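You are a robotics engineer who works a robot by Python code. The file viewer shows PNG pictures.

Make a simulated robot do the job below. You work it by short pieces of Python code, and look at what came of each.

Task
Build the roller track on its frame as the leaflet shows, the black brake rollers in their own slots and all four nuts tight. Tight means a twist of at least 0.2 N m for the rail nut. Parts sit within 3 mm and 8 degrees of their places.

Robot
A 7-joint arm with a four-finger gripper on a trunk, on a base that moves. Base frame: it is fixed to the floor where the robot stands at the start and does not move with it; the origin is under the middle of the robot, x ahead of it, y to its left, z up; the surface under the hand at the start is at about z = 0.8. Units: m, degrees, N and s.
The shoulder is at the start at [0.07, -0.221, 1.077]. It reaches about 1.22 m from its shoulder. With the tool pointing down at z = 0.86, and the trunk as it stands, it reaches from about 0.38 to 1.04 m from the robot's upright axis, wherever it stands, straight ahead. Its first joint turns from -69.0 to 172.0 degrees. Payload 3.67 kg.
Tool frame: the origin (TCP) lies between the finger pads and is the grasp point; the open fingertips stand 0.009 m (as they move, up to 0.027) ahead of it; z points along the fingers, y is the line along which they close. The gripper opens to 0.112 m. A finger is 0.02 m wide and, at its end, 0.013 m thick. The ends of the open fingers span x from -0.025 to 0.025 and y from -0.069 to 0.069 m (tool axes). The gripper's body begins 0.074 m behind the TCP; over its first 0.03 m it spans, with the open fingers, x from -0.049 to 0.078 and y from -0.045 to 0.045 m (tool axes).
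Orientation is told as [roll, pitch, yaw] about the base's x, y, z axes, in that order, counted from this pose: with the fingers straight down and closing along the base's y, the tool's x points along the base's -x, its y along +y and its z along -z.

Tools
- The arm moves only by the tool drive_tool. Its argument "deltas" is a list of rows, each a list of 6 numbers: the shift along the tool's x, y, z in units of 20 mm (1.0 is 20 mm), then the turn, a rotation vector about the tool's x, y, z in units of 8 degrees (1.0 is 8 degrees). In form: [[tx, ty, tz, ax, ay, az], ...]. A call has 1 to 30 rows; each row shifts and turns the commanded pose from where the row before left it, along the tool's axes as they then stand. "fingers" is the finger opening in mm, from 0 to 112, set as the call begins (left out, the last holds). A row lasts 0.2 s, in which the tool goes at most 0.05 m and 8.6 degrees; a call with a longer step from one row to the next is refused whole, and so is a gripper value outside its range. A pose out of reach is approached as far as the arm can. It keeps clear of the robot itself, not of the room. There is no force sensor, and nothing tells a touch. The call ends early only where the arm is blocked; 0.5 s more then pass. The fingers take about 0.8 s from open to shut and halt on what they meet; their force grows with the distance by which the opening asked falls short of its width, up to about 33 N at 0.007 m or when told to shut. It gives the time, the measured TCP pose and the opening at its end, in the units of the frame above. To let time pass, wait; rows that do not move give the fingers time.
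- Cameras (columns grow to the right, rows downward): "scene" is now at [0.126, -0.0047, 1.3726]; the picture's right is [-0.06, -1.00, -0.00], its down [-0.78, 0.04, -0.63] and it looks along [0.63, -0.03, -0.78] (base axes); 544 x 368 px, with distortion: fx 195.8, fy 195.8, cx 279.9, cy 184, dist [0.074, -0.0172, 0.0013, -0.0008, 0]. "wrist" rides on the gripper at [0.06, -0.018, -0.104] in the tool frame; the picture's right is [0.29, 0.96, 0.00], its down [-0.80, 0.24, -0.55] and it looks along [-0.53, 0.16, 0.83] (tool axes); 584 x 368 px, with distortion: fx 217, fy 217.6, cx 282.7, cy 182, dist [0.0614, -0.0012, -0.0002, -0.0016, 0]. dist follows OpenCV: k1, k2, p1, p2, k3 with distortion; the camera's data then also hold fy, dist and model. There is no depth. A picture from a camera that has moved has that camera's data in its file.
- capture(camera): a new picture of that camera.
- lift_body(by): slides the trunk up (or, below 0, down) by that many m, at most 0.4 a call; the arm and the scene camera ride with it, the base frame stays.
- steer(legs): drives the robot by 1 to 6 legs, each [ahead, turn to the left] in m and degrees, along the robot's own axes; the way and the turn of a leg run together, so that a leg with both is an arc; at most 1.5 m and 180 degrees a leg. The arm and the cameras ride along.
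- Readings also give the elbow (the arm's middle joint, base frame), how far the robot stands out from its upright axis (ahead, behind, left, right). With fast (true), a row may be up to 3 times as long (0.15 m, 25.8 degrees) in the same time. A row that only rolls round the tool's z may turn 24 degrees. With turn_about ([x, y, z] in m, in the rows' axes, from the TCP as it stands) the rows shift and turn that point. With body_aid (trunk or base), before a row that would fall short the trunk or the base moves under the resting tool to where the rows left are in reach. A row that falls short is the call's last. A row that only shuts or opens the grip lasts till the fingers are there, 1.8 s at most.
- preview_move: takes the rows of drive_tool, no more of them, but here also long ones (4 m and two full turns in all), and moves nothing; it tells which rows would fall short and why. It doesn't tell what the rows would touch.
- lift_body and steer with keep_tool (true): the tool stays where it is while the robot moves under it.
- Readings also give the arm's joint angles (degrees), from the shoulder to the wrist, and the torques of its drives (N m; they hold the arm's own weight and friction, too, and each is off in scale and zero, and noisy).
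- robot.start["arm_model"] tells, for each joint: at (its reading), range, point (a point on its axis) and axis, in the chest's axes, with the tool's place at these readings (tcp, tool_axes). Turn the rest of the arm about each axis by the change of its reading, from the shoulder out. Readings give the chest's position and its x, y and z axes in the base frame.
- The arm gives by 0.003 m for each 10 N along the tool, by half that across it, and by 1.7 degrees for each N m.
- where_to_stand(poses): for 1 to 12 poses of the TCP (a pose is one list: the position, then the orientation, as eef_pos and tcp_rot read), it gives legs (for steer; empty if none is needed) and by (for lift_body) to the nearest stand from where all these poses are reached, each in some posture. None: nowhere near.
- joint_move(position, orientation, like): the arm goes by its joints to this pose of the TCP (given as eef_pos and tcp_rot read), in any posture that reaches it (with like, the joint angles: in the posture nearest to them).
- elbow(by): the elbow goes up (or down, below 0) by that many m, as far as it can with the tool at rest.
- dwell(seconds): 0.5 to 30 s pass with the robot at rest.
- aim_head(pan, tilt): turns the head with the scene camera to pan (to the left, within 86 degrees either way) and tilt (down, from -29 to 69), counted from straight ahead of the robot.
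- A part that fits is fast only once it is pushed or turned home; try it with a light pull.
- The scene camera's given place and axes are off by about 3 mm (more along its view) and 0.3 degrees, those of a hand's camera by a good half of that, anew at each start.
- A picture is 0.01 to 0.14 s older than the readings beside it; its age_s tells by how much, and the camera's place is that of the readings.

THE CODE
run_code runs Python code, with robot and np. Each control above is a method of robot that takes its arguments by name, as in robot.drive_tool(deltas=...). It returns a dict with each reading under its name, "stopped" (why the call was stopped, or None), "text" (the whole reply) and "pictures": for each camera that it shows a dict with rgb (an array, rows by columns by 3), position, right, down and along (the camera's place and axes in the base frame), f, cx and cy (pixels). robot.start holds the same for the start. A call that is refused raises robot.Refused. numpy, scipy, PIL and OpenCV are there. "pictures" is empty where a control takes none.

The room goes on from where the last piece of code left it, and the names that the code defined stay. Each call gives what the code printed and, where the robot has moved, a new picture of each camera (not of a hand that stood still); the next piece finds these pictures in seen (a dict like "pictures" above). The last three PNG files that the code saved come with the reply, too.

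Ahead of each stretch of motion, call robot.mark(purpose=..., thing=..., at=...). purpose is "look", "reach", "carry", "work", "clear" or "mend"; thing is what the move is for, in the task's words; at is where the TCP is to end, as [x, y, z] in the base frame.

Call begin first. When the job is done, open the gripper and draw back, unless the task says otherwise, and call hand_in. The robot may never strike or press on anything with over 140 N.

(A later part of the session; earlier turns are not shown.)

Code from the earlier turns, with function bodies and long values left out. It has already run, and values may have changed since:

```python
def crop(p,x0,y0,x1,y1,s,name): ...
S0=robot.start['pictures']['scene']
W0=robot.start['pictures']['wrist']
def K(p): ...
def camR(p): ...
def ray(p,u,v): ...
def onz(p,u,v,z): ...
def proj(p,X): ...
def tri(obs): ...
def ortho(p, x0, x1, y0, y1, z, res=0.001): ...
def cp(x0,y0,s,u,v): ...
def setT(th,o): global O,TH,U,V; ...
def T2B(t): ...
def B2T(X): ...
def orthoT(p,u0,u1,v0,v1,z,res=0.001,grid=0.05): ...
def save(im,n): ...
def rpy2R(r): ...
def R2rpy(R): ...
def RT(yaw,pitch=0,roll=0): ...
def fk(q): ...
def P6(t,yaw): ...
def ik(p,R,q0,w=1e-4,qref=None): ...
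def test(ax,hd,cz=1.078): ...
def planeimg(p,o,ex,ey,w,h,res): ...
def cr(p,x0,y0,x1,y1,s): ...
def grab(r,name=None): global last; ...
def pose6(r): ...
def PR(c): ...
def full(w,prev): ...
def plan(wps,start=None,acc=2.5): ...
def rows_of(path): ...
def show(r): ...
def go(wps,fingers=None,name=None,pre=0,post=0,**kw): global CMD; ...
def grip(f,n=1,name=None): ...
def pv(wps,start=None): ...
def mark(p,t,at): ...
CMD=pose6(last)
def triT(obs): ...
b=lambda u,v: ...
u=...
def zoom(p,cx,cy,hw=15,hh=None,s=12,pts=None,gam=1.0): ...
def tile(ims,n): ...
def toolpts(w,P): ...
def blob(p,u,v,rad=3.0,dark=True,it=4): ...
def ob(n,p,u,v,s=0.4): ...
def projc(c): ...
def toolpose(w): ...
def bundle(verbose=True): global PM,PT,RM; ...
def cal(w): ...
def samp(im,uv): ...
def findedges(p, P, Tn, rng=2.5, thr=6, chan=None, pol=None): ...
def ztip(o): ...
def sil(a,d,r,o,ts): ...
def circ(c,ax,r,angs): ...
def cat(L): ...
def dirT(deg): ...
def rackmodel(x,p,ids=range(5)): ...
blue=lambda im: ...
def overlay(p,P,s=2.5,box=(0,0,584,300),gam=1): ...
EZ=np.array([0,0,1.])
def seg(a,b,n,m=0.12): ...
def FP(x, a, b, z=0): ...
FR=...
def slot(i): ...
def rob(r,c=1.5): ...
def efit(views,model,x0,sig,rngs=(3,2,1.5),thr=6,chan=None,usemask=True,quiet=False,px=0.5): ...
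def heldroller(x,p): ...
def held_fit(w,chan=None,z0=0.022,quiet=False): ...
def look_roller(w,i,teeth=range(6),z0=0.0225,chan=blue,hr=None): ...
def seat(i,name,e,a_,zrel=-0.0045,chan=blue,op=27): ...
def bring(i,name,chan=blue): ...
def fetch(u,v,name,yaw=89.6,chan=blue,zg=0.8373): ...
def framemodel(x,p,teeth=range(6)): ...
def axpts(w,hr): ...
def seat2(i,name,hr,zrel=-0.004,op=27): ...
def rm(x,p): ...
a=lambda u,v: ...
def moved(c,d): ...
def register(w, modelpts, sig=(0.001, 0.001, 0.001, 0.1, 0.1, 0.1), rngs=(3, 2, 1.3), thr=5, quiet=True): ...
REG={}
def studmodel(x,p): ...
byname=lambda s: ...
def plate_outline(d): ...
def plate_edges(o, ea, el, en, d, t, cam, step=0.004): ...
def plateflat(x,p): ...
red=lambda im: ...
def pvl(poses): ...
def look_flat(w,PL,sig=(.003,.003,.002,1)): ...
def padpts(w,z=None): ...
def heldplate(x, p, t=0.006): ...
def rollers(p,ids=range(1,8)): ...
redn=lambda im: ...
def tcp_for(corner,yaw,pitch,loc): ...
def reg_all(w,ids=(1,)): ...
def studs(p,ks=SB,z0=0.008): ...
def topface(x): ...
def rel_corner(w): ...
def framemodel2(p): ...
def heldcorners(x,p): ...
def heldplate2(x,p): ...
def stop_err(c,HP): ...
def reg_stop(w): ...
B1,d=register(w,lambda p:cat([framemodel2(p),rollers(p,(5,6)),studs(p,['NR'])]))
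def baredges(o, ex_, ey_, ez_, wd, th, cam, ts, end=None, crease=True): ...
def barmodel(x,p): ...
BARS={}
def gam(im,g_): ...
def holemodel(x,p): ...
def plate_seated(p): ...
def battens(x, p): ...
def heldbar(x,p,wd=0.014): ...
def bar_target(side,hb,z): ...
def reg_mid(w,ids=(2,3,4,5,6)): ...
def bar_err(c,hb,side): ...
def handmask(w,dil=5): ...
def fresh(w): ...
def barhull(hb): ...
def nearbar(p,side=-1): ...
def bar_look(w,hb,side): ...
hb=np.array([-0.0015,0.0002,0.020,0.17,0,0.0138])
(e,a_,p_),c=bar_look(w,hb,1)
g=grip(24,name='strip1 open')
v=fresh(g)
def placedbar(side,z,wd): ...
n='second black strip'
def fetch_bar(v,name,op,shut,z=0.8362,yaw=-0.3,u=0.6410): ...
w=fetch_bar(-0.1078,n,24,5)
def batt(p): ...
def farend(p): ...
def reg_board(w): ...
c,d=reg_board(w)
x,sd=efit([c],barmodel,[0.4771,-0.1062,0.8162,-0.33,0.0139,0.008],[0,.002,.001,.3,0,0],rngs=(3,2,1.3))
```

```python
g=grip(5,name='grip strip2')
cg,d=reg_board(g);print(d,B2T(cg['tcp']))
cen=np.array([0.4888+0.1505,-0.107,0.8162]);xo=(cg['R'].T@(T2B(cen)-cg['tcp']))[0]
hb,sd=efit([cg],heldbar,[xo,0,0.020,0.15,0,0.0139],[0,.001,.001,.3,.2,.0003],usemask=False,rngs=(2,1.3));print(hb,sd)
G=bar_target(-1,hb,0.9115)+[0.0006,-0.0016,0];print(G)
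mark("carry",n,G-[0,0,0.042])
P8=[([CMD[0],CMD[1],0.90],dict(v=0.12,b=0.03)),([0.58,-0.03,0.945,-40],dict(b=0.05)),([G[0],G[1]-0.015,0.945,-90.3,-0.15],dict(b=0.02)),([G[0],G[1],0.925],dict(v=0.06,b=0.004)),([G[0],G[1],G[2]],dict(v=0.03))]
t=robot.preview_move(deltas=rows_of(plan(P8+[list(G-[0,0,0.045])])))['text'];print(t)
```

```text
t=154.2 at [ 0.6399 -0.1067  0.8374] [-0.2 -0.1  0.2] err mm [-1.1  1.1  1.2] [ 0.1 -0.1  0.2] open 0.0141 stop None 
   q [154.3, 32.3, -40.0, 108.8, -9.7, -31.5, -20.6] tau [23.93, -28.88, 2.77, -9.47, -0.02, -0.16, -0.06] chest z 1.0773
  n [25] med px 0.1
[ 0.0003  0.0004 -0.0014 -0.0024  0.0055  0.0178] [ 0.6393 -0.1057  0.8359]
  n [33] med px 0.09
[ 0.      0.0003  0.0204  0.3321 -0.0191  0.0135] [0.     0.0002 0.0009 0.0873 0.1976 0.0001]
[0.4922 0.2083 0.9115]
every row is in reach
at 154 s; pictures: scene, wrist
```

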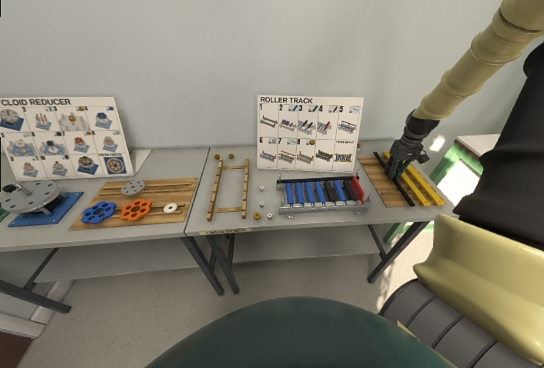

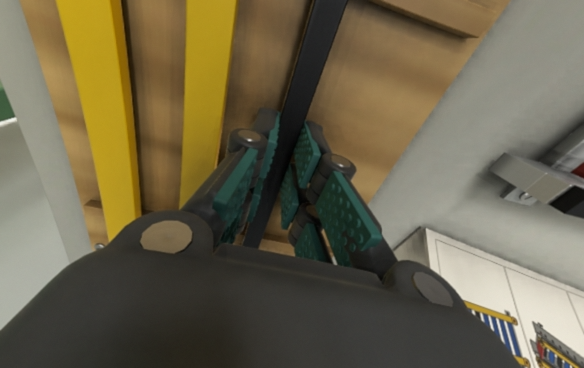

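```python
hb[0]=-0.0002
P8[-1]=([G[0],G[1],0.9125],dict(v=0.03))
w=go(P8,name='hover strip2')
h2,_=efit([cal(w)],heldbar,hb,[0,.001,.001,.3,.2,.0003],usemask=False,rngs=(2,1.3));print(h2)
def frame_far_strip(p):
    return cat([nearbar(p,-1),placedbar(1,0.008,0.0139)([0,0,0],p),rollers(p,(2,3,4,6))])
def bar_look(w,hb,side,mdl=None):
    v=fresh(w);v['held']=barhull(hb);c,d=register(v,mdl or framemodel2,quiet=False)
    h2,_=efit([c],heldbar,hb,[0,.001,.001,.3,.2,.0003],usemask=False,rngs=(2,1.3),quiet=True);print('held',h2)
    return bar_err(c,hb,side),c
for m_ in(frame_far_strip,lambda p:cat([nearbar(p,-1),rollers(p,(2,3,4,6))]),lambda p:nearbar(p,-1)):
    (e,a_,p_),c=bar_look(w,h2,-1,m_);print(e,a_,p_)
save(overlay(c,np.vstack([heldbar(h2,c)[0],frame_far_strip(c)[0],studs(c)[0]]),2.5,(0,0,584,368)),'a.png')
```

```text
t=158.1 at [0.4918 0.2091 0.9137] [-90.4   0.1   0.2] err mm [-0.4  0.9  1.2] [-0.1  0.3  0.2] open 0.0049 stop None 
   q [155.7, -12.0, -28.6, 139.4, 44.5, -31.5, 47.8] tau [24.93, 0.26, -4.93, -8.38, -0.03, -0.2, -0.08] chest z 1.0777
  n [6] med px 0.27
[-0.0002 -0.0006  0.0205  0.4971 -0.0136  0.0136]
  n [105] med px 0.37
held [-0.0002 -0.0009  0.0207  0.7411  0.0052  0.0134]
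hole underside - stud tip mm: left [1.2 0.1 1.8] right [-2.   0.1  1.7] true-cmd [-0.5  1.9  1.1]
[-0.0004  0.0001  0.0018] -0.6124283491971837 0.034931022144816734
  n [48] med px 0.17
held [-0.0002 -0.001   0.0207  0.7322  0.0049  0.0134]
hole underside - stud tip mm: left [1.3 0.1 1.6] right [-2.1  0.1  1.2] true-cmd [-0.5  1.9  0.7]
[-0.0004  0.0001  0.0014] -0.6511342046324595 0.06072727251990153
  n [9] med px 0.13
held [-0.0002 -0.001   0.0207  0.7358  0.0051  0.0134]
hole underside - stud tip mm: left [1.2 0.7 2.5] right [-1.9  0.7  2.1] true-cmd [-0.5  2.5  1.6]
[-0.0004  0.0007  0.0023] -0.5843909180408153 0.07453208041472162
at 158 s; pictures: scene, wrist, a.png
```

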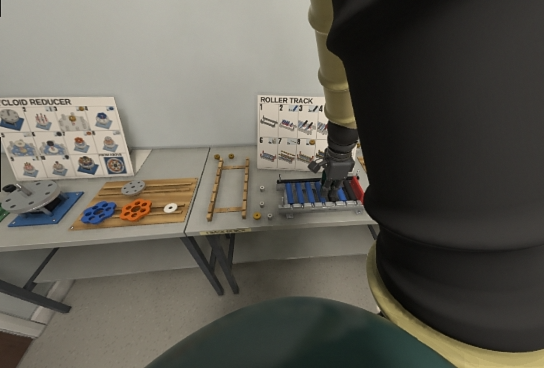

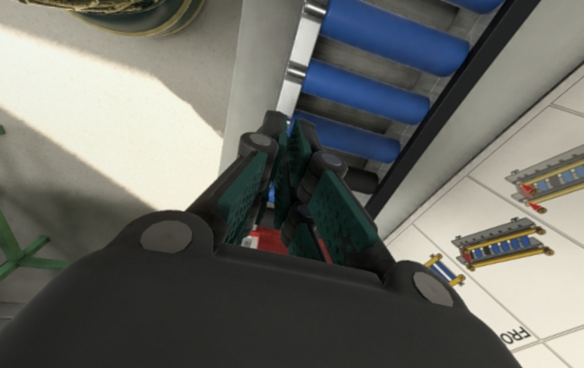

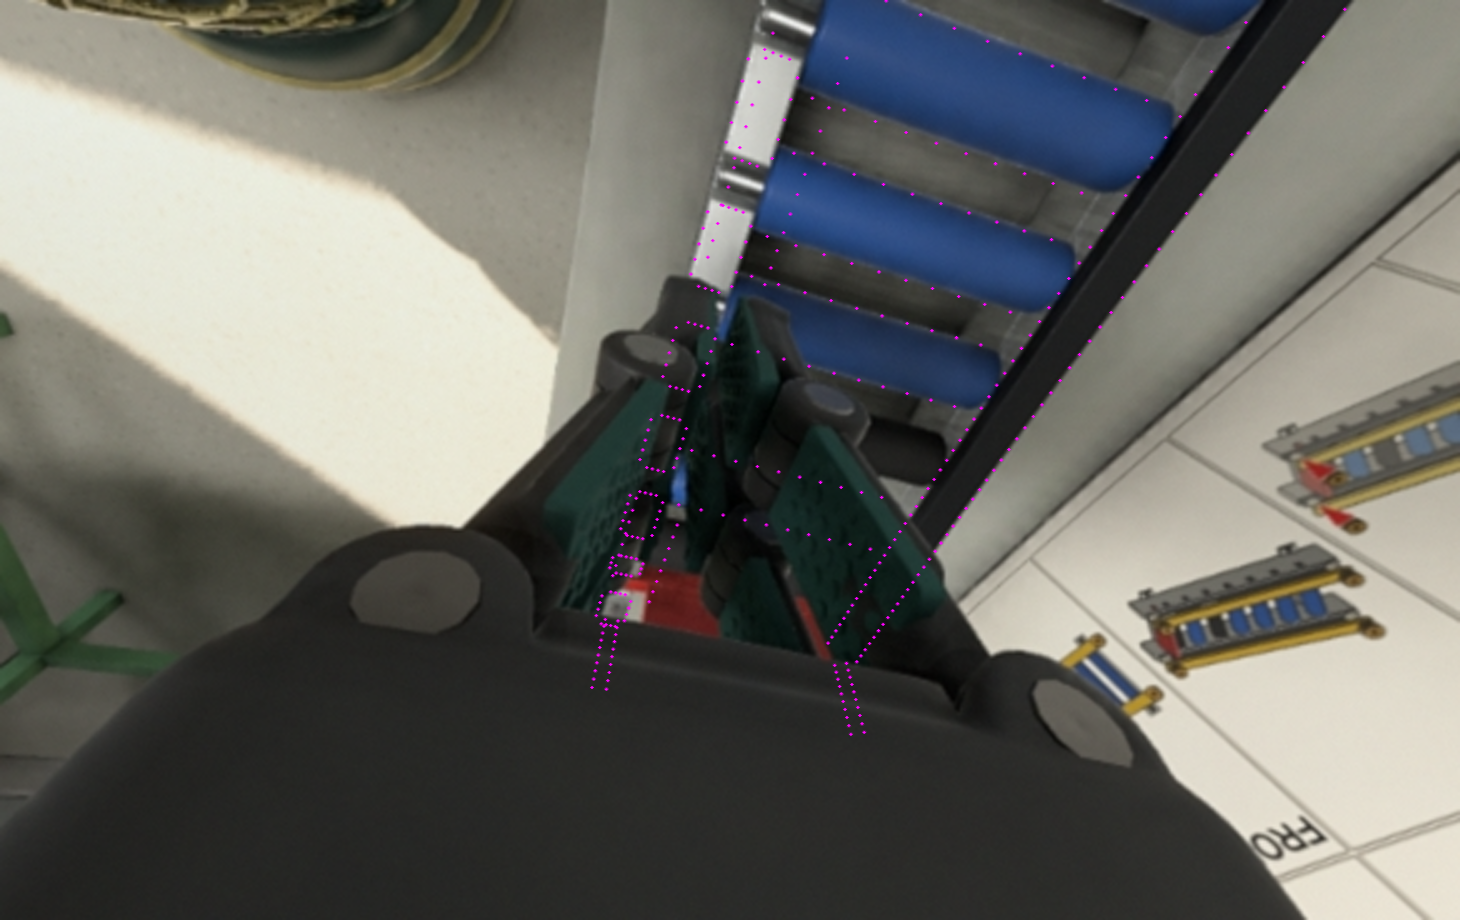

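```python
Sx=seen['scene'];crop(Sx,250,120,400,250,7,'b.png')
mark("mend",n,(0.56,-0.10,0.91))
P=[([CMD[0],CMD[1]-0.01,0.95],dict(b=0.03)),([0.54,0.02,0.96,-40],dict(b=0.05)),[0.555,-0.10,0.93,-0.3,0]]
w=go(P,fingers=24,name='find strip2')
crop(w,0,0,584,300,2.5,'a.png')
```

```text
t=161.3 at [ 0.5542 -0.0994  0.93  ] [-0.4  0.1  0.4] err mm [-0.8  0.6  0. ] [-0.1  0.1  0.4] open 0.0236 stop None 
   q [163.2, 20.5, -50.0, 119.1, 1.1, -34.9, -33.3] tau [19.71, -25.32, 0.95, -10.33, -0.06, -0.18, -0.04] chest z 1.077
at 161 s; pictures: scene, wrist, b.png, a.png
```

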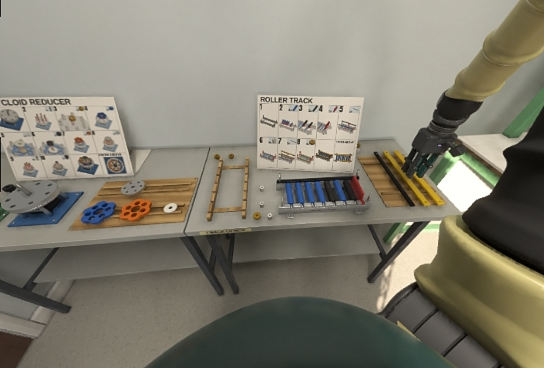

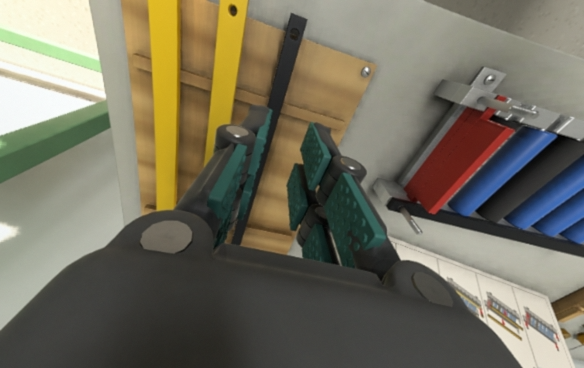

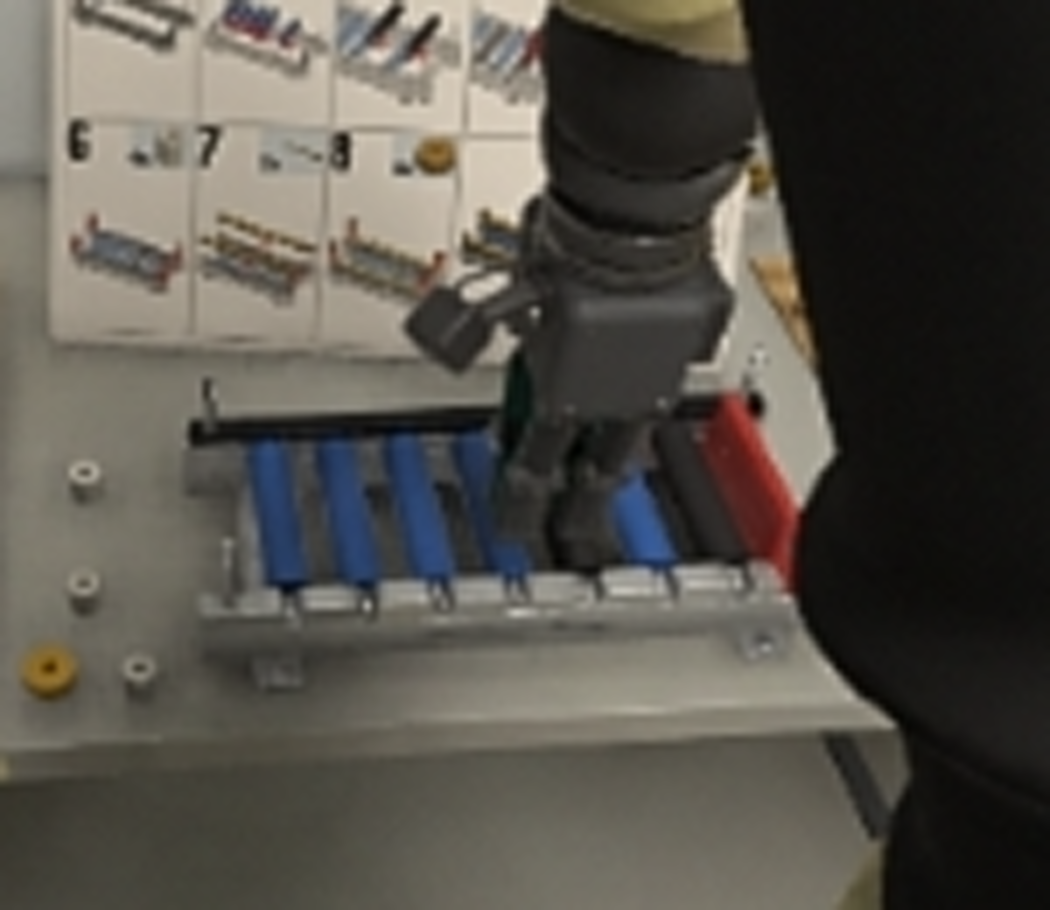

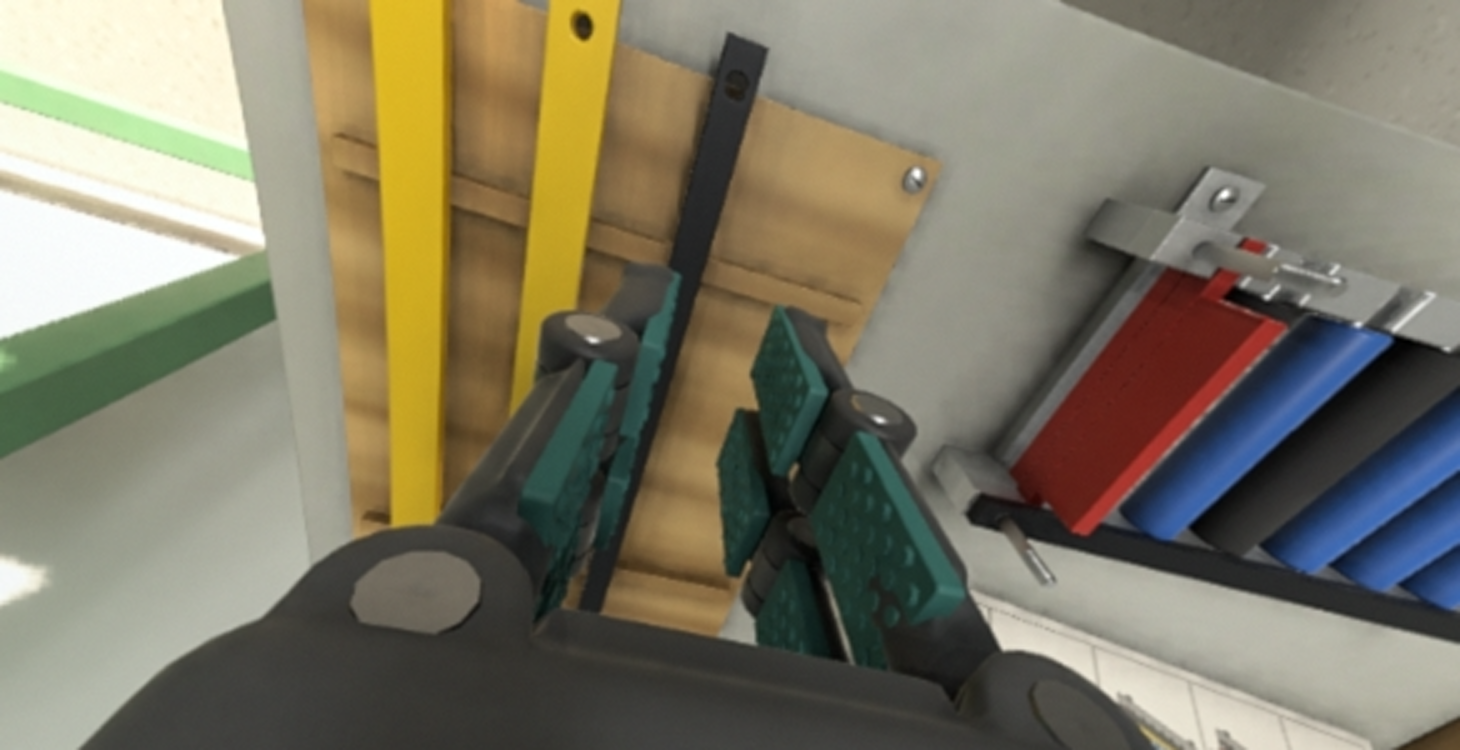

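```python
B2,d=register(fresh(w),lambda p:cat([nearbar(p,-1),studs(p,['NR']),farend(p),batt(p),rollers(p,(6,))]),quiet=False);print(d)
x,sd=efit([B2],barmodel,[0.4771,-0.1055,0.8162,-0.33,0.0137,0.008],[.002,.002,0,.3,.0003,0],rngs=(3,2,1.3));print(x)
for k,x0 in(('s2',[x[0]+0.0117,x[1]]),('r1',[0.4888,-0.1564])):
    print(k,efit([B2],holemodel,x0+[0.8162,0.0037],[.001,.001,0,.0005],rngs=(2,1.3),thr=2)[0])
for k in('r1','r2'): print(k,efit([B1,B2],barmodel,list(BARS[k][:2])+[0.8162,-0.2,0.02,0.008],[0,.002,0,.3,.0005,0],rngs=(3,2,1.3))[0])
S2c=B2T(T2B(x[:3])+dirT(x[3])*0.1622);print(S2c)
u,v=S2c[0]+0.0015,S2c[1]-0.0003
w=go([([u,v,0.885,x[3]],dict(b=0.025)),([u,v,0.86],dict(v=0.1,b=0.005)),([u,v,0.8347],dict(v=0.05))],name='at2 strip2')
g=grip(0,name='grip2 strip2')
cg,d=reg_board(g);print(d,B2T(cg['tcp']))
xo=(cg['R'].T@(T2B(S2c)-cg['tcp']))[0]
hb,sd=efit([cg],heldbar,[xo,0,0.019,0.15,0,0.0139],[0,.001,.001,.3,.2,.0003],usemask=False,rngs=(2,1.3));print(hb,sd)
mark("carry",n,(0.492,0.21,0.87))
w=go([([u,v,0.85],dict(v=0.04,b=0.005)),([u,v,0.875],dict(v=0.1))],name='lift strip2')
print(efit([cal(w)],heldbar,hb,[0,.001,.001,.3,.2,.0003],usemask=False,rngs=(2,1.3))[0])
```

```text
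n [127] med px 0.17
[-0.0007 -0.0012 -0.0002 -0.1107  0.01   -0.0271]
  n [39] med px 0.11
[ 0.477  -0.1061  0.8162 -0.89    0.0139  0.008 ]
  n [30] med px 0.21
s2 [ 0.4887 -0.1062  0.8162  0.004 ]
  n [30] med px 0.1
r1 [ 0.4888 -0.1565  0.8162  0.0033]
Traceback (most recent call last):
  File "code81", line 6, in <module>
    for k in('r1','r2'): print(k,efit([B1,B2],barmodel,list(BARS[k][:2])+[0.8162,-0.2,0.02,0.008],[0,.002,0,.3,.0005,0],rngs=(3,2,1.3))[0])
                                 ~~~~^^^^^^^^^^^^^^^^^^^^^^^^^^^^^^^^^^^^^^^^^^^^^^^^^^^^^^^^^^^^^^^^^^^^^^^^^^^^^^^^^^^^^^^^^^^^^^^^^^
  File "code24", line 16, in efit
    s=least_squares(lambda y:np.r_[rob(raw(y)/px,max(0.8,rng/1.5)),y],y);y=s.x;x=X(y)
  File "code24", line 16, in <lambda>
    s=least_squares(lambda y:np.r_[rob(raw(y)/px,max(0.8,rng/1.5)),y],y);y=s.x;x=X(y)
                                       ~~~^^^
  File "code24", line 15, in raw
    xx=X(y);return np.concatenate([(((proj(p,model(xx,p)[0])-e)*n).sum(1))[ok] for p,(e,n,ok) in zip(views,E_)])
                                      ~~~~~~~~~~~~~~~~~~~~~~^~
ValueError: operands could not be broadcast together with shapes (120,2) (82,2)
at 161 s; pictures: none, as the robot has not moved
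```

```python
def barmodel0(x,p): return baredges(T2B(x[:3]),dirT(x[3]),dirT(90+x[3]),EZ,x[4],x[5],p['position'],np.linspace(0.004,0.30,38),end=[(0,-1)],crease=False)
for k in('r1','r2'):
    BARS[k]=efit([B1,B2],barmodel0,list(BARS[k][:2])+[0.8162,-0.2,0.02,0.008],[0,.002,0,.3,.0005,0],rngs=(3,2,1.3))[0];print(k,BARS[k])
S2c=B2T(T2B(x[:3])+dirT(x[3])*0.1622);print(S2c)
u,v=S2c[0]+0.0015,S2c[1]-0.0003
w=go([([u,v,0.885,-0.75],dict(b=0.025)),([u,v,0.86],dict(v=0.1,b=0.005)),([u,v,0.8347],dict(v=0.05))],name='at2 strip2')
g=grip(0,name='grip2 strip2')
cg,d=reg_board(g);print(d,B2T(cg['tcp']))
xo=(cg['R'].T@(T2B(S2c)-cg['tcp']))[0]
hb,sd=efit([cg],heldbar,[xo,0,0.019,0.15,0,0.0139],[0,.001,.001,.3,.2,.0003],usemask=False,rngs=(2,1.3));print(hb,sd)
mark("carry",n,(0.492,0.21,0.87))
w=go([([u,v,0.85],dict(v=0.04,b=0.005)),([u,v,0.875],dict(v=0.1))],name='lift strip2')
print(efit([cal(w)],heldbar,hb,[0,.001,.001,.3,.2,.0003],usemask=False,rngs=(2,1.3))[0])
```

```text
n [26, 21] med px 0.22
r1 [ 0.4772 -0.1569  0.8162 -0.4087  0.0188  0.008 ]
  n [13, 29] med px 0.14
r2 [ 0.4772 -0.2067  0.8162 -0.3454  0.0199  0.008 ]
[ 0.6392 -0.1087  0.8162]
t=163.1 at [ 0.64   -0.1079  0.8354] [-0.8  0.   0.2] err mm [-0.7  1.1  0.7] [-0.1  0.   0.2] open 0.0236 stop None 
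   q [150.4, 28.7, -42.0, 108.6, 2.5, -31.3, -30.4] tau [25.69, -26.45, 0.72, -9.67, -0.12, -0.33, -0.13] chest z 1.0761
t=163.6 at [ 0.6402 -0.1071  0.8352] [-0.8  0.   0.3] err mm [-0.5  1.9  0.5] [-0.1  0.   0.3] open 0.0143 stop None 
   q [150.4, 28.7, -42.0, 108.6, 2.5, -31.3, -30.4] tau [26.06, -26.88, 0.59, -9.92, 0.0, -0.33, -0.11] chest z 1.0761
  n [29] med px 0.1
[ 0.0002  0.0004 -0.0019 -0.0637 -0.0369  0.1084] [ 0.6396 -0.107   0.834 ]
  n [34] med px 0.09
[ 0.0004  0.0003  0.0194  0.3108 -0.0204  0.0136] [0.     0.0002 0.0009 0.0839 0.1975 0.0001]
t=164.9 at [ 0.6404 -0.1067  0.8751] [-0.8  0.   0.3] err mm [-0.3  2.2  0.1] [-0.1  0.   0.3] open 0.0143 stop None 
   q [153.4, 26.3, -43.4, 108.6, 2.3, -34.9, -30.2] tau [24.97, -26.62, 0.68, -10.58, -0.09, -0.3, -0.07] chest z 1.0761
  n [35] med px 0.07
[0.0004 0.0004 0.0195 0.216  0.0003 0.0135]
at 165 s; pictures: scene, wrist
```

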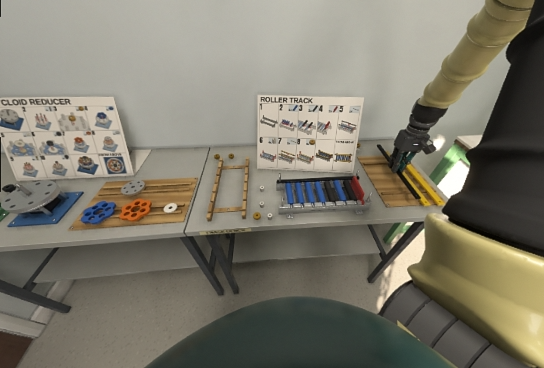

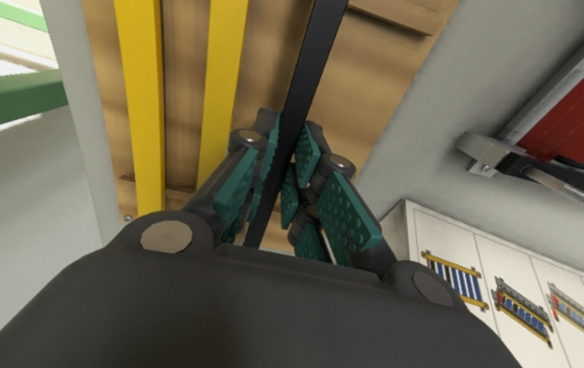

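```python
hb=np.array([0.0004,0.0003,0.0192,0.22,0,0.0137])
G=bar_target(-1,hb,0.9115)+[0.0002,-0.0019,0];print(G)
P8=[([CMD[0]-0.005,CMD[1]+0.005,0.91],dict(v=0.15,b=0.03)),([0.58,-0.03,0.945,-40],dict(b=0.05)),([G[0],G[1]-0.015,0.945,-90.0,-0.15],dict(b=0.02)),([G[0],G[1],0.925],dict(v=0.06,b=0.004)),([G[0],G[1],G[2]],dict(v=0.03))]
w=go(P8,name='hover2 strip2');assert w['opening']>0.012
ref,_=register(byname('hover strip2'),lambda p:cat([nearbar(p,-1),placedbar(1,0.008,0.0139)([0.0003,0,0],p)]),quiet=False)
RV={}
def roller_i(i): return lambda x,p: sil(FP(FR,0,(4-i)*FR[6]+x[0],-0.0085+x[2]),dirT(FR[3]+x[1]),0.012,p['position'],np.linspace(-0.04,0.042,16))
for i in(2,3,4): RV[i]=efit([ref],roller_i(i),[0,0,0],[.001,.5,.0005])[0];print(i,RV[i])
FS=efit([ref],placedbar(1,0.008,0.0139),[0,0,0],[.001,0,.2])[0];print(FS)
def mdl_near(p): return cat([nearbar(p,-1),placedbar(1,0.008,0.0139)(FS,p)]+[roller_i(i)(RV[i],p) for i in RV])
(e,a_,p_),c=bar_look(w,hb,-1,mdl_near);print(e,a_,p_)
save(overlay(c,np.vstack([heldbar(hb,c)[0],mdl_near(c)[0]]),2.5,(0,0,584,368)),'a.png')
```

```text
[0.4918 0.2076 0.9115]
t=168.6 at [0.491  0.2081 0.9134] [-89.6   0.2  -0.1] err mm [-0.8  0.4  1.9] [ 0.4  0.4 -0.1] open 0.0143 stop None 
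   q [155.1, -13.0, -29.4, 139.4, 46.2, -32.4, 45.4] tau [25.45, 0.17, -5.1, -8.02, -0.09, -0.18, -0.08] chest z 1.0762
  n [88] med px 0.24
  n [25] med px 0.69
2 [ 0.0009 -0.5121 -0.0004]
  n [31] med px 0.26
3 [-0.0003  0.1803 -0.0003]
  n [21] med px 0.11
4 [-0.0002 -0.0166  0.0001]
  n [57] med px 0.33
[ 0.0003  0.     -0.0594]
  n [128] med px 0.23
held [0.0004 0.0003 0.019  0.1413 0.0324 0.0139]
hole underside - stud tip mm: left [-1.  -0.2  3.2] right [ 1.3 -0.2  2.5] true-cmd [-0.3  1.6  1.9]
[ 0.0002 -0.0002  0.0028] 0.4428693105791908 0.13697140560935742
at 169 s; pictures: scene, wrist, a.png
```

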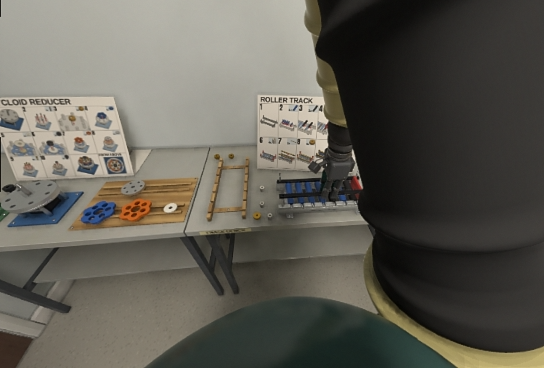

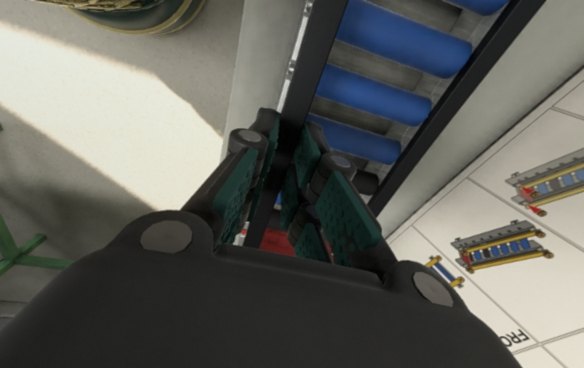

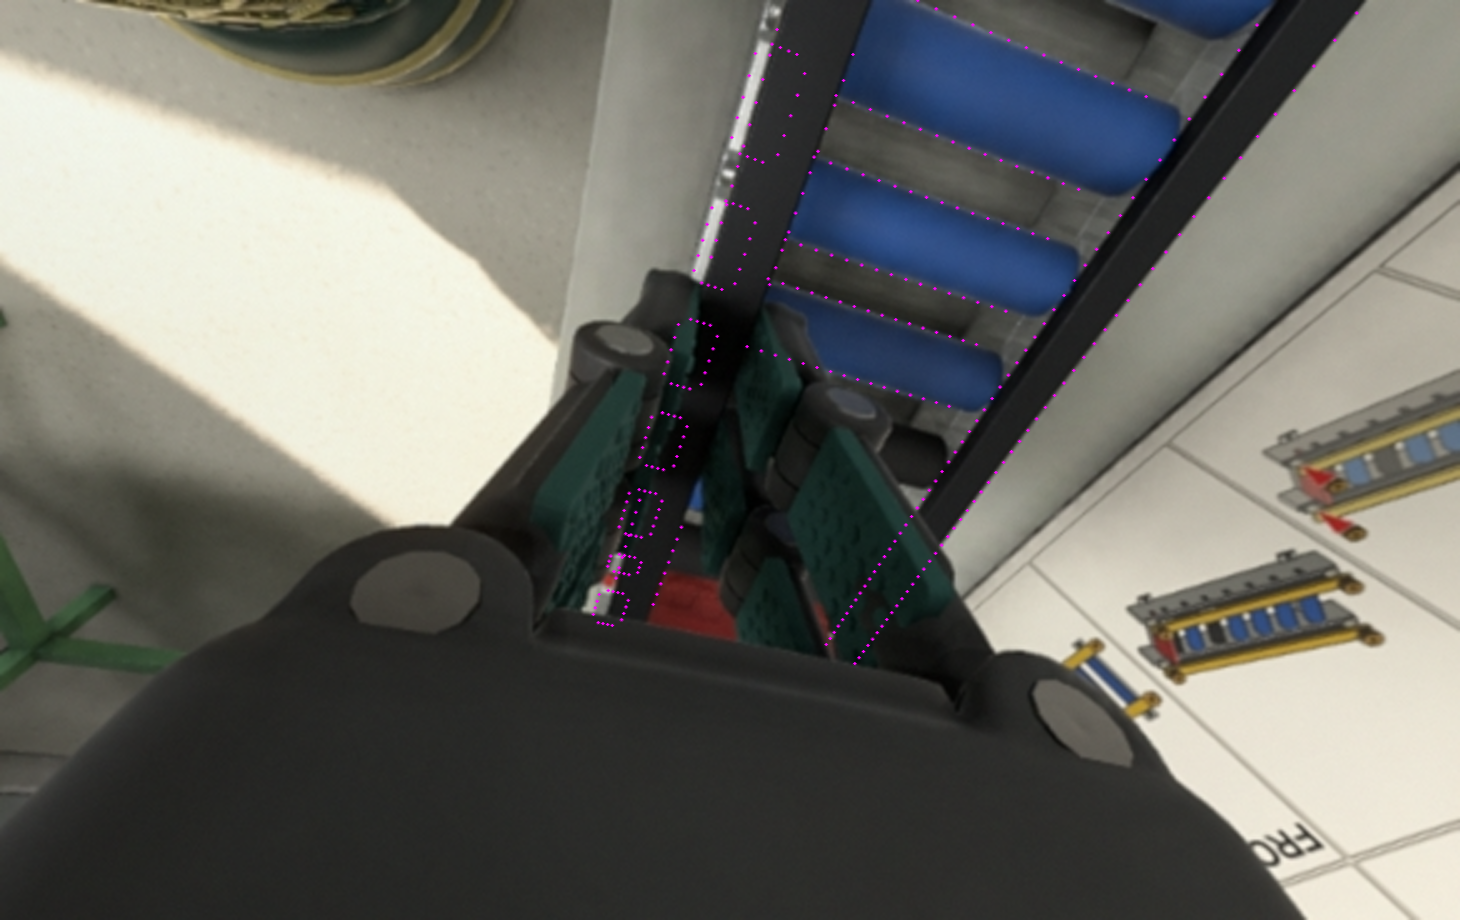

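```python
hb[3]=0.16
w=go([([CMD[0]-0.0001,CMD[1]+0.0001,CMD[2]-0.001,CMD[3]-0.33],dict(v=0.02))],name='hover2 strip2b')
(e,a_,p_),c=bar_look(w,hb,-1,mdl_near);print(e,a_,p_)
```

```text
t=168.9 at [0.49   0.2086 0.9129] [-90.2   0.2   0.1] err mm [-1.7  0.9  2.4] [0.1 0.4 0.1] open 0.0143 stop None 
   q [155.0, -13.1, -29.4, 139.5, 46.5, -32.4, 45.7] tau [25.02, 0.75, -4.92, -8.45, -0.03, -0.37, -0.04] chest z 1.0762
  n [123] med px 0.32
held [0.0004 0.0003 0.019  0.1621 0.0402 0.0139]
hole underside - stud tip mm: left [-1.5 -0.2  3.1] right [-1.7 -0.2  2.3] true-cmd [-2.1  1.5  2.7]
[-0.0016 -0.0002  0.0027] -0.04558665927897268 0.14809395233844116
at 169 s; pictures: scene, wrist
```

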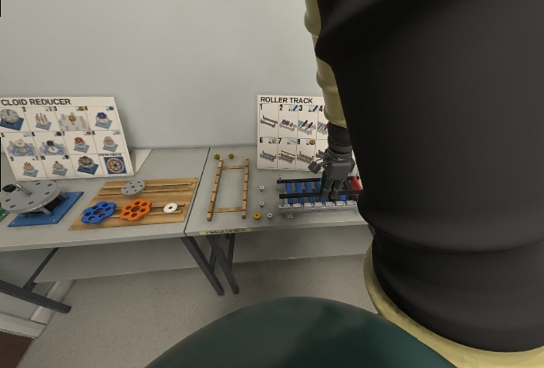

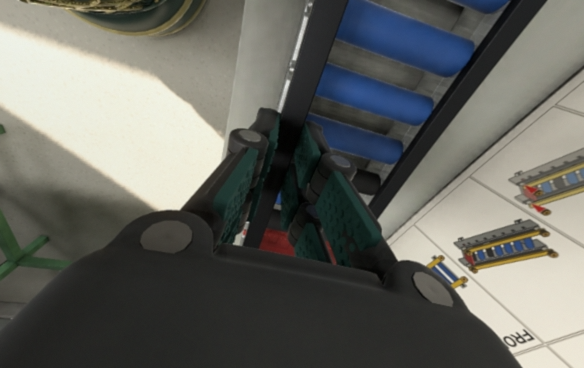

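```python
w=go([([CMD[0]+0.0012,CMD[1]+0.0001,CMD[2]-0.0013],dict(v=0.02))],name='hover2 strip2c')
(e,a_,p_),c=bar_look(w,hb,-1,mdl_near);print(e,a_,p_)
```

```text
t=169.4 at [0.4914 0.2087 0.9107] [-90.2   0.2   0.1] err mm [-1.6  0.9  1.5] [0.1 0.4 0.1] open 0.0143 stop None 
   q [154.8, -13.0, -29.3, 139.4, 46.6, -32.3, 45.7] tau [25.69, -0.05, -4.85, -7.79, 0.01, -0.19, -0.13] chest z 1.0762
  n [130] med px 0.29
held [0.0004 0.0003 0.019  0.1287 0.0328 0.0139]
hole underside - stud tip mm: left [0.8 0.3 0.6] right [ 0.6  0.3 -0.2] true-cmd [-1.   2.   1.6]
[0.0007 0.0003 0.0002] -0.03537941429687455 0.15884074022651407
at 169 s; pictures: scene, wrist
```

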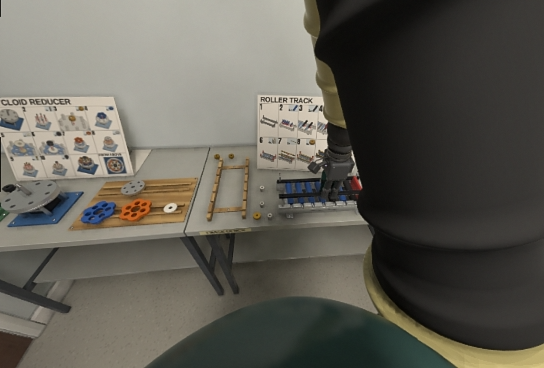

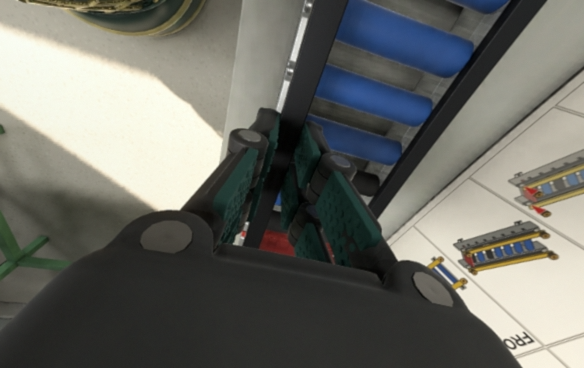

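```python
w=go([([CMD[0]-0.0003,CMD[1]-0.0001,CMD[2]-0.006],dict(v=0.015))],name='strip2 on')
(e,a_,p_),c=bar_look(w,hb,-1,mdl_near);print(e,a_,p_)
```

```text
t=170.4 at [0.4918 0.2087 0.9051] [-90.2   0.2   0.1] err mm [-0.9  1.   1.9] [0.1 0.4 0.1] open 0.0143 stop None 
   q [154.4, -12.3, -29.0, 139.5, 47.0, -31.3, 45.3] tau [25.56, 0.26, -4.65, -7.98, -0.02, -0.25, -0.07] chest z 1.0762
  n [125] med px 0.35
held [0.0004 0.0003 0.019  0.1601 0.0389 0.0139]
hole underside - stud tip mm: left [ 0.2 -0.3 -4.7] right [-0.2 -0.3 -5.5] true-cmd [-1.4  1.5  2.2]
[-0.     -0.0003 -0.0051] -0.08390500860597852 0.15199871794945258
at 170 s; pictures: scene, wrist
```

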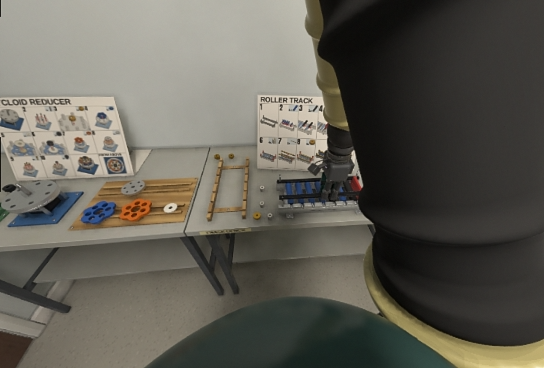

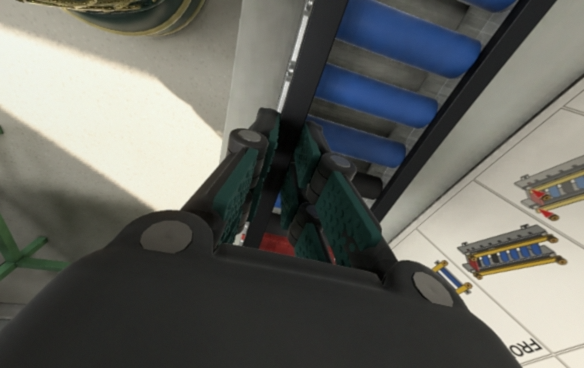

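```python
w=go([([CMD[0]+0.0001,CMD[1]+0.0003,CMD[2]-0.0343],dict(v=0.04))],name='strip2 down')
(e,a_,p_),c=bar_look(w,hb,-1,mdl_near);print(e,a_,p_)
assert e[2]<-0.037 and abs(p_)<0.8
mark("clear",n,(0.492,0.21,0.93))
g=grip(26,name='strip2 open')
v=fresh(g);v['held']=barhull(hb);c,d=register(v,mdl_near)
c.pop('held');x,sd=efit([c],placedbar(-1,0.008,0.0139),[0,0,0],[.001,.003,.2]);print('placed',x,sd)
save(overlay(c,placedbar(-1,0.008,0.0139)(x,c)[0],2.5),'a.png')
```

```text
t=171.8 at [0.4927 0.21   0.8712] [-90.2   0.2   0.1] err mm [-0.   2.   2.3] [0.1 0.4 0.1] open 0.0143 stop None 
   q [151.6, -8.4, -26.5, 139.8, 49.7, -25.6, 43.2] tau [26.71, -0.81, -4.08, -7.41, -0.05, -0.4, -0.11] chest z 1.0762
  n [95] med px 0.33
held [ 0.0004  0.0003  0.0193  0.1021 -0.0077  0.0136]
hole underside - stud tip mm: left [  0.6   0.8 -39.3] right [  0.3   0.8 -40.1] true-cmd [-1.   2.3  2. ]
[ 0.0005  0.0008 -0.0397] -0.06608789472775858 0.1496554463632121
t=172.4 at [0.4913 0.2104 0.8714] [-90.2   0.2   0.1] err mm [-1.4  2.4  2.5] [0.1 0.4 0.1] open 0.0256 stop None 
   q [151.7, -8.3, -26.4, 139.9, 49.8, -25.4, 43.1] tau [25.8, -1.75, -3.74, -7.14, 0.01, -0.16, -0.05] chest z 1.0762
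  n [66] med px 0.14
placed [ 0.0003 -0.0047  0.0088] [0.0001 0.001  0.0534]
at 172 s; pictures: scene, wrist, a.png
```

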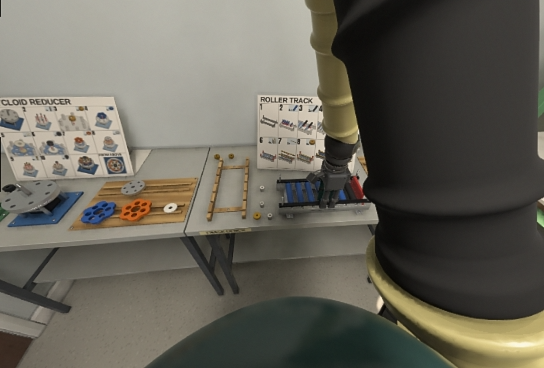

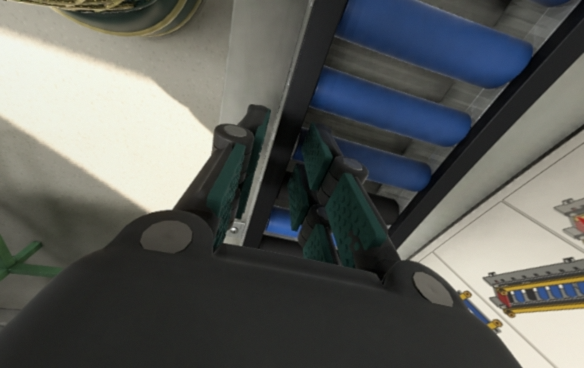

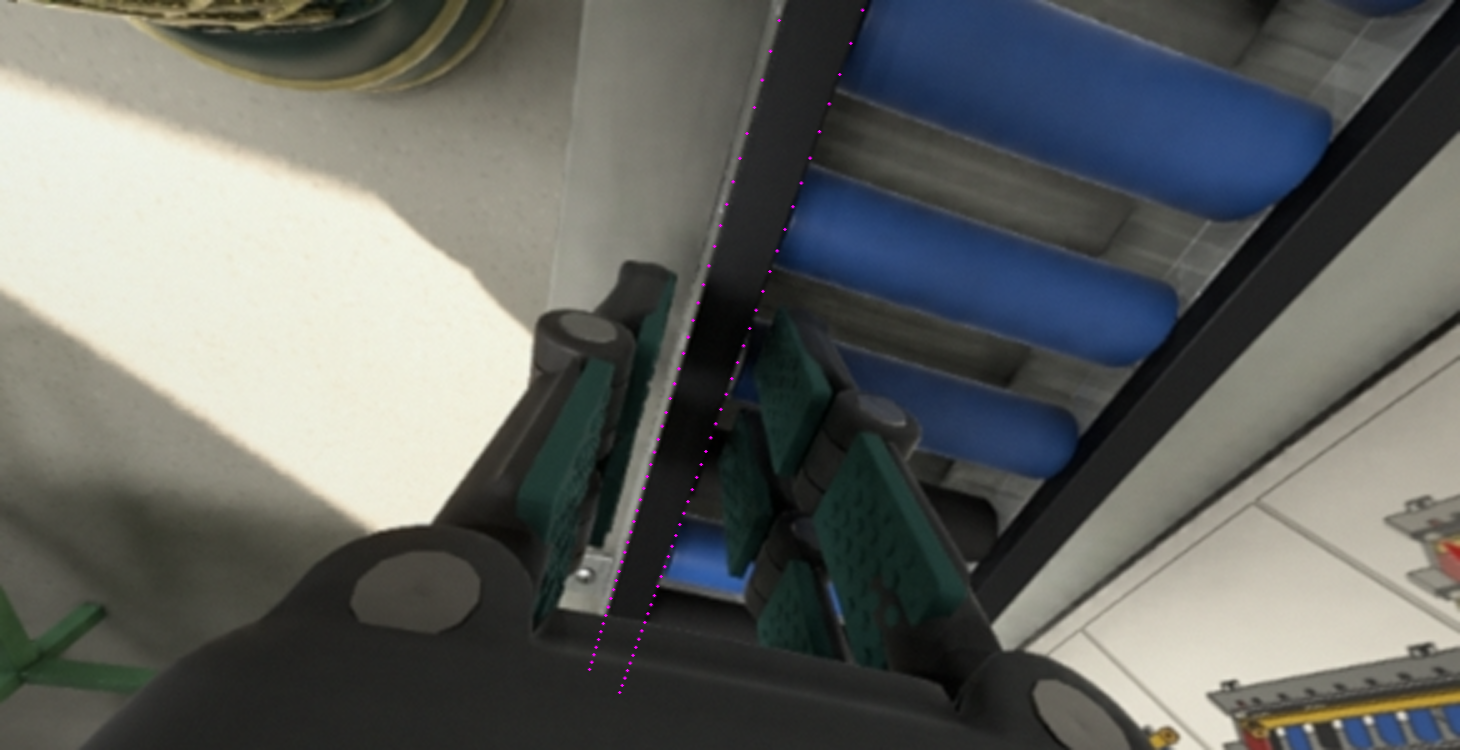

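```python
ZT=0.7985
def cylmodel(x,p):
    c=T2B(x[:3]);r,rh,h=x[3:6];d=c-p['position'];az=np.degrees(np.arctan2(d@V,d@U))
    return cat([circ(c,EZ,r,np.arange(0,360,15)),circ(c,EZ,rh,np.arange(0,360,30)),sil(c,-EZ,r,p['position'],np.linspace(0.003,0.012,4))])
AR,_=reg_all(byname('at regrip'));PRg,_=reg_all(byname('pre regrip'))
vs=[REG[k] for k in('frame1','h1','s1','hover second blue roller','hover third blue roller','seat third blue roller','seat fourth blue roller')]+[AR,PRg]
SP={}
for k,x0 in(('sp1',[0.610,0.430,0.8155]),('sp2',[0.529,0.433,0.8155]),('sp3',[0.472,0.406,0.8155])):
    SP[k],sd=efit(vs,cylmodel,x0+[0.007,0.0034,0.018],[.002,.002,.002,.001,.0005,0],rngs=(4,3,2,1.3),thr=8);print(k,SP[k],sd)
NU={}
NU['n1'],sd=efit(vs[:4],cylmodel,[0.4776,0.4508,0.8136,0.0135,0.003,0.015],[.002,.002,.002,.001,.0005,0],rngs=(4,3,2,1.3),thr=8);print(NU['n1'],sd)
vs2=[cal(byname(s)) for s in('over fifth blue roller','over second black brake roller','over red','above red','at red','lift red')]
for k,x0 in(('n2',[0.8335,0.573]),('n3',[0.8345,0.6395])):
    NU[k],sd=efit(vs2,cylmodel,x0+[0.814,0.0135,0.003,0.015],[.002,.002,.002,.001,.0005,0],rngs=(4,3,2,1.3),thr=8);print(NU[k],sd)
def foot(x,p,z): return proj(p,circ(T2B((x[0],x[1],z)),EZ,x[3],np.arange(0,360,20))[0])
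v=REG['s1'];v2=vs2[4]
save(tile([zoom(AR,*proj(AR,T2B(SP['sp2'][:3]))[0],20,20,12,np.vstack([proj(AR,cylmodel(SP['sp2'],AR)[0]),foot(SP['sp2'],AR,ZT)])),zoom(v,*proj(v,T2B(SP['sp3'][:3]))[0]-[5,0],30,30,8,np.vstack([proj(v,cylmodel(SP['sp3'],v)[0]),foot(SP['sp3'],v,ZT)])),zoom(v2,*proj(v2,T2B(NU['n3'][:3]))[0]-[5,0],40,40,6,np.vstack([proj(v2,cylmodel(NU['n3'],v2)[0]),foot(NU['n3'],v2,ZT)]))],3),'a.png')
```

```text
n [38, 0, 0, 0, 0, 0, 30, 35, 34] med px 0.4
sp1 [0.611  0.4279 0.8159 0.0052 0.0014 0.018 ] [0.0002 0.0005 0.0003 0.0001 0.0002 0.    ]
  n [16, 40, 40, 38, 41, 40, 41, 41, 42] med px 0.2
sp2 [0.529  0.4329 0.8155 0.008  0.0031 0.018 ] [0.0001 0.0002 0.0001 0.     0.0001 0.    ]
  n [43, 42, 41, 40, 39, 35, 0, 34, 35] med px 0.25
sp3 [0.4722 0.4065 0.8151 0.008  0.0031 0.018 ] [0.     0.0001 0.0002 0.     0.     0.    ]
  n [36, 35, 33, 34] med px 0.23
[0.4778 0.4505 0.8142 0.0128 0.0032 0.015 ] [0.0001 0.0005 0.0005 0.0001 0.0001 0.    ]
  n [38, 27, 33, 17, 36, 33] med px 0.37
[0.8334 0.573  0.815  0.0129 0.0032 0.015 ] [0.0001 0.0001 0.0002 0.     0.0001 0.    ]
  n [0, 33, 41, 9, 33, 26] med px 0.4
[0.8343 0.6392 0.815  0.0128 0.0032 0.015 ] [0.0001 0.0001 0.0001 0.0001 0.0001 0.    ]
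at 172 s; pictures: a.png
```

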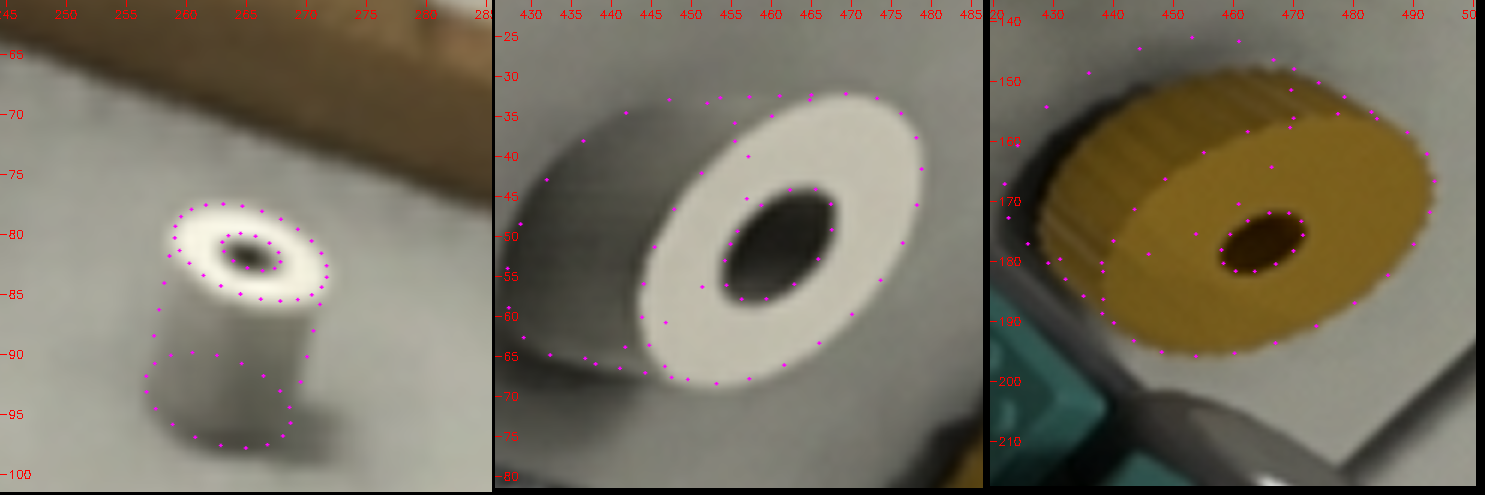

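```python
SP['sp1'],sd=efit(vs,cylmodel,[0.6105,0.4305,0.8155,0.008,0.0031,0.018],[.002,.002,0,0,0,0],rngs=(3,2,1.3),thr=8);print(SP['sp1'],sd)
ims=[]
for v in(AR,PRg,cal(byname('regrip'))):
    for k in('n1','n2'):
        ims.append(zoom(v,*proj(v,T2B(NU[k][:3]))[0]+[0,4],18,16,12,proj(v,[T2B(NU[k][:3]),T2B((NU[k][0],NU[k][1],0.7975))]),0.7))
ims.append(zoom(byname('hover strip1'),507,232,35,30,6))
save(tile(ims,3),'a.png')
# far spacer and nut from the first pictures, shifted into the present frame
for nme,a,b in(('nut4',(1004,194),(584,416)),('sp4',(982,217),(621,399))):
    print(nme,B2T(onz(W0,*cp(0,0,2,*b),0.8155)),B2T(onz(S0,*cp(140,100,5,*a),0.8155)))
print('rail1 far hole',B2T(onz(W0,*cp(0,0,2,549,319),0.8162)))
```

```text
n [40, 0, 0, 0, 7, 0, 39, 41, 42] med px 0.14
[0.6094 0.4306 0.8155 0.008  0.0031 0.018 ] [0.0001 0.0001 0.     0.     0.     0.    ]
nut4 [ 0.8721 -0.0596  0.8155] [ 0.8755 -0.0596  0.8155]
sp4 [ 0.8306 -0.0403  0.8155] [ 0.8393 -0.043   0.8155]
rail1 far hole [ 0.7922 -0.1563  0.8162]
at 172 s; pictures: a.png
```

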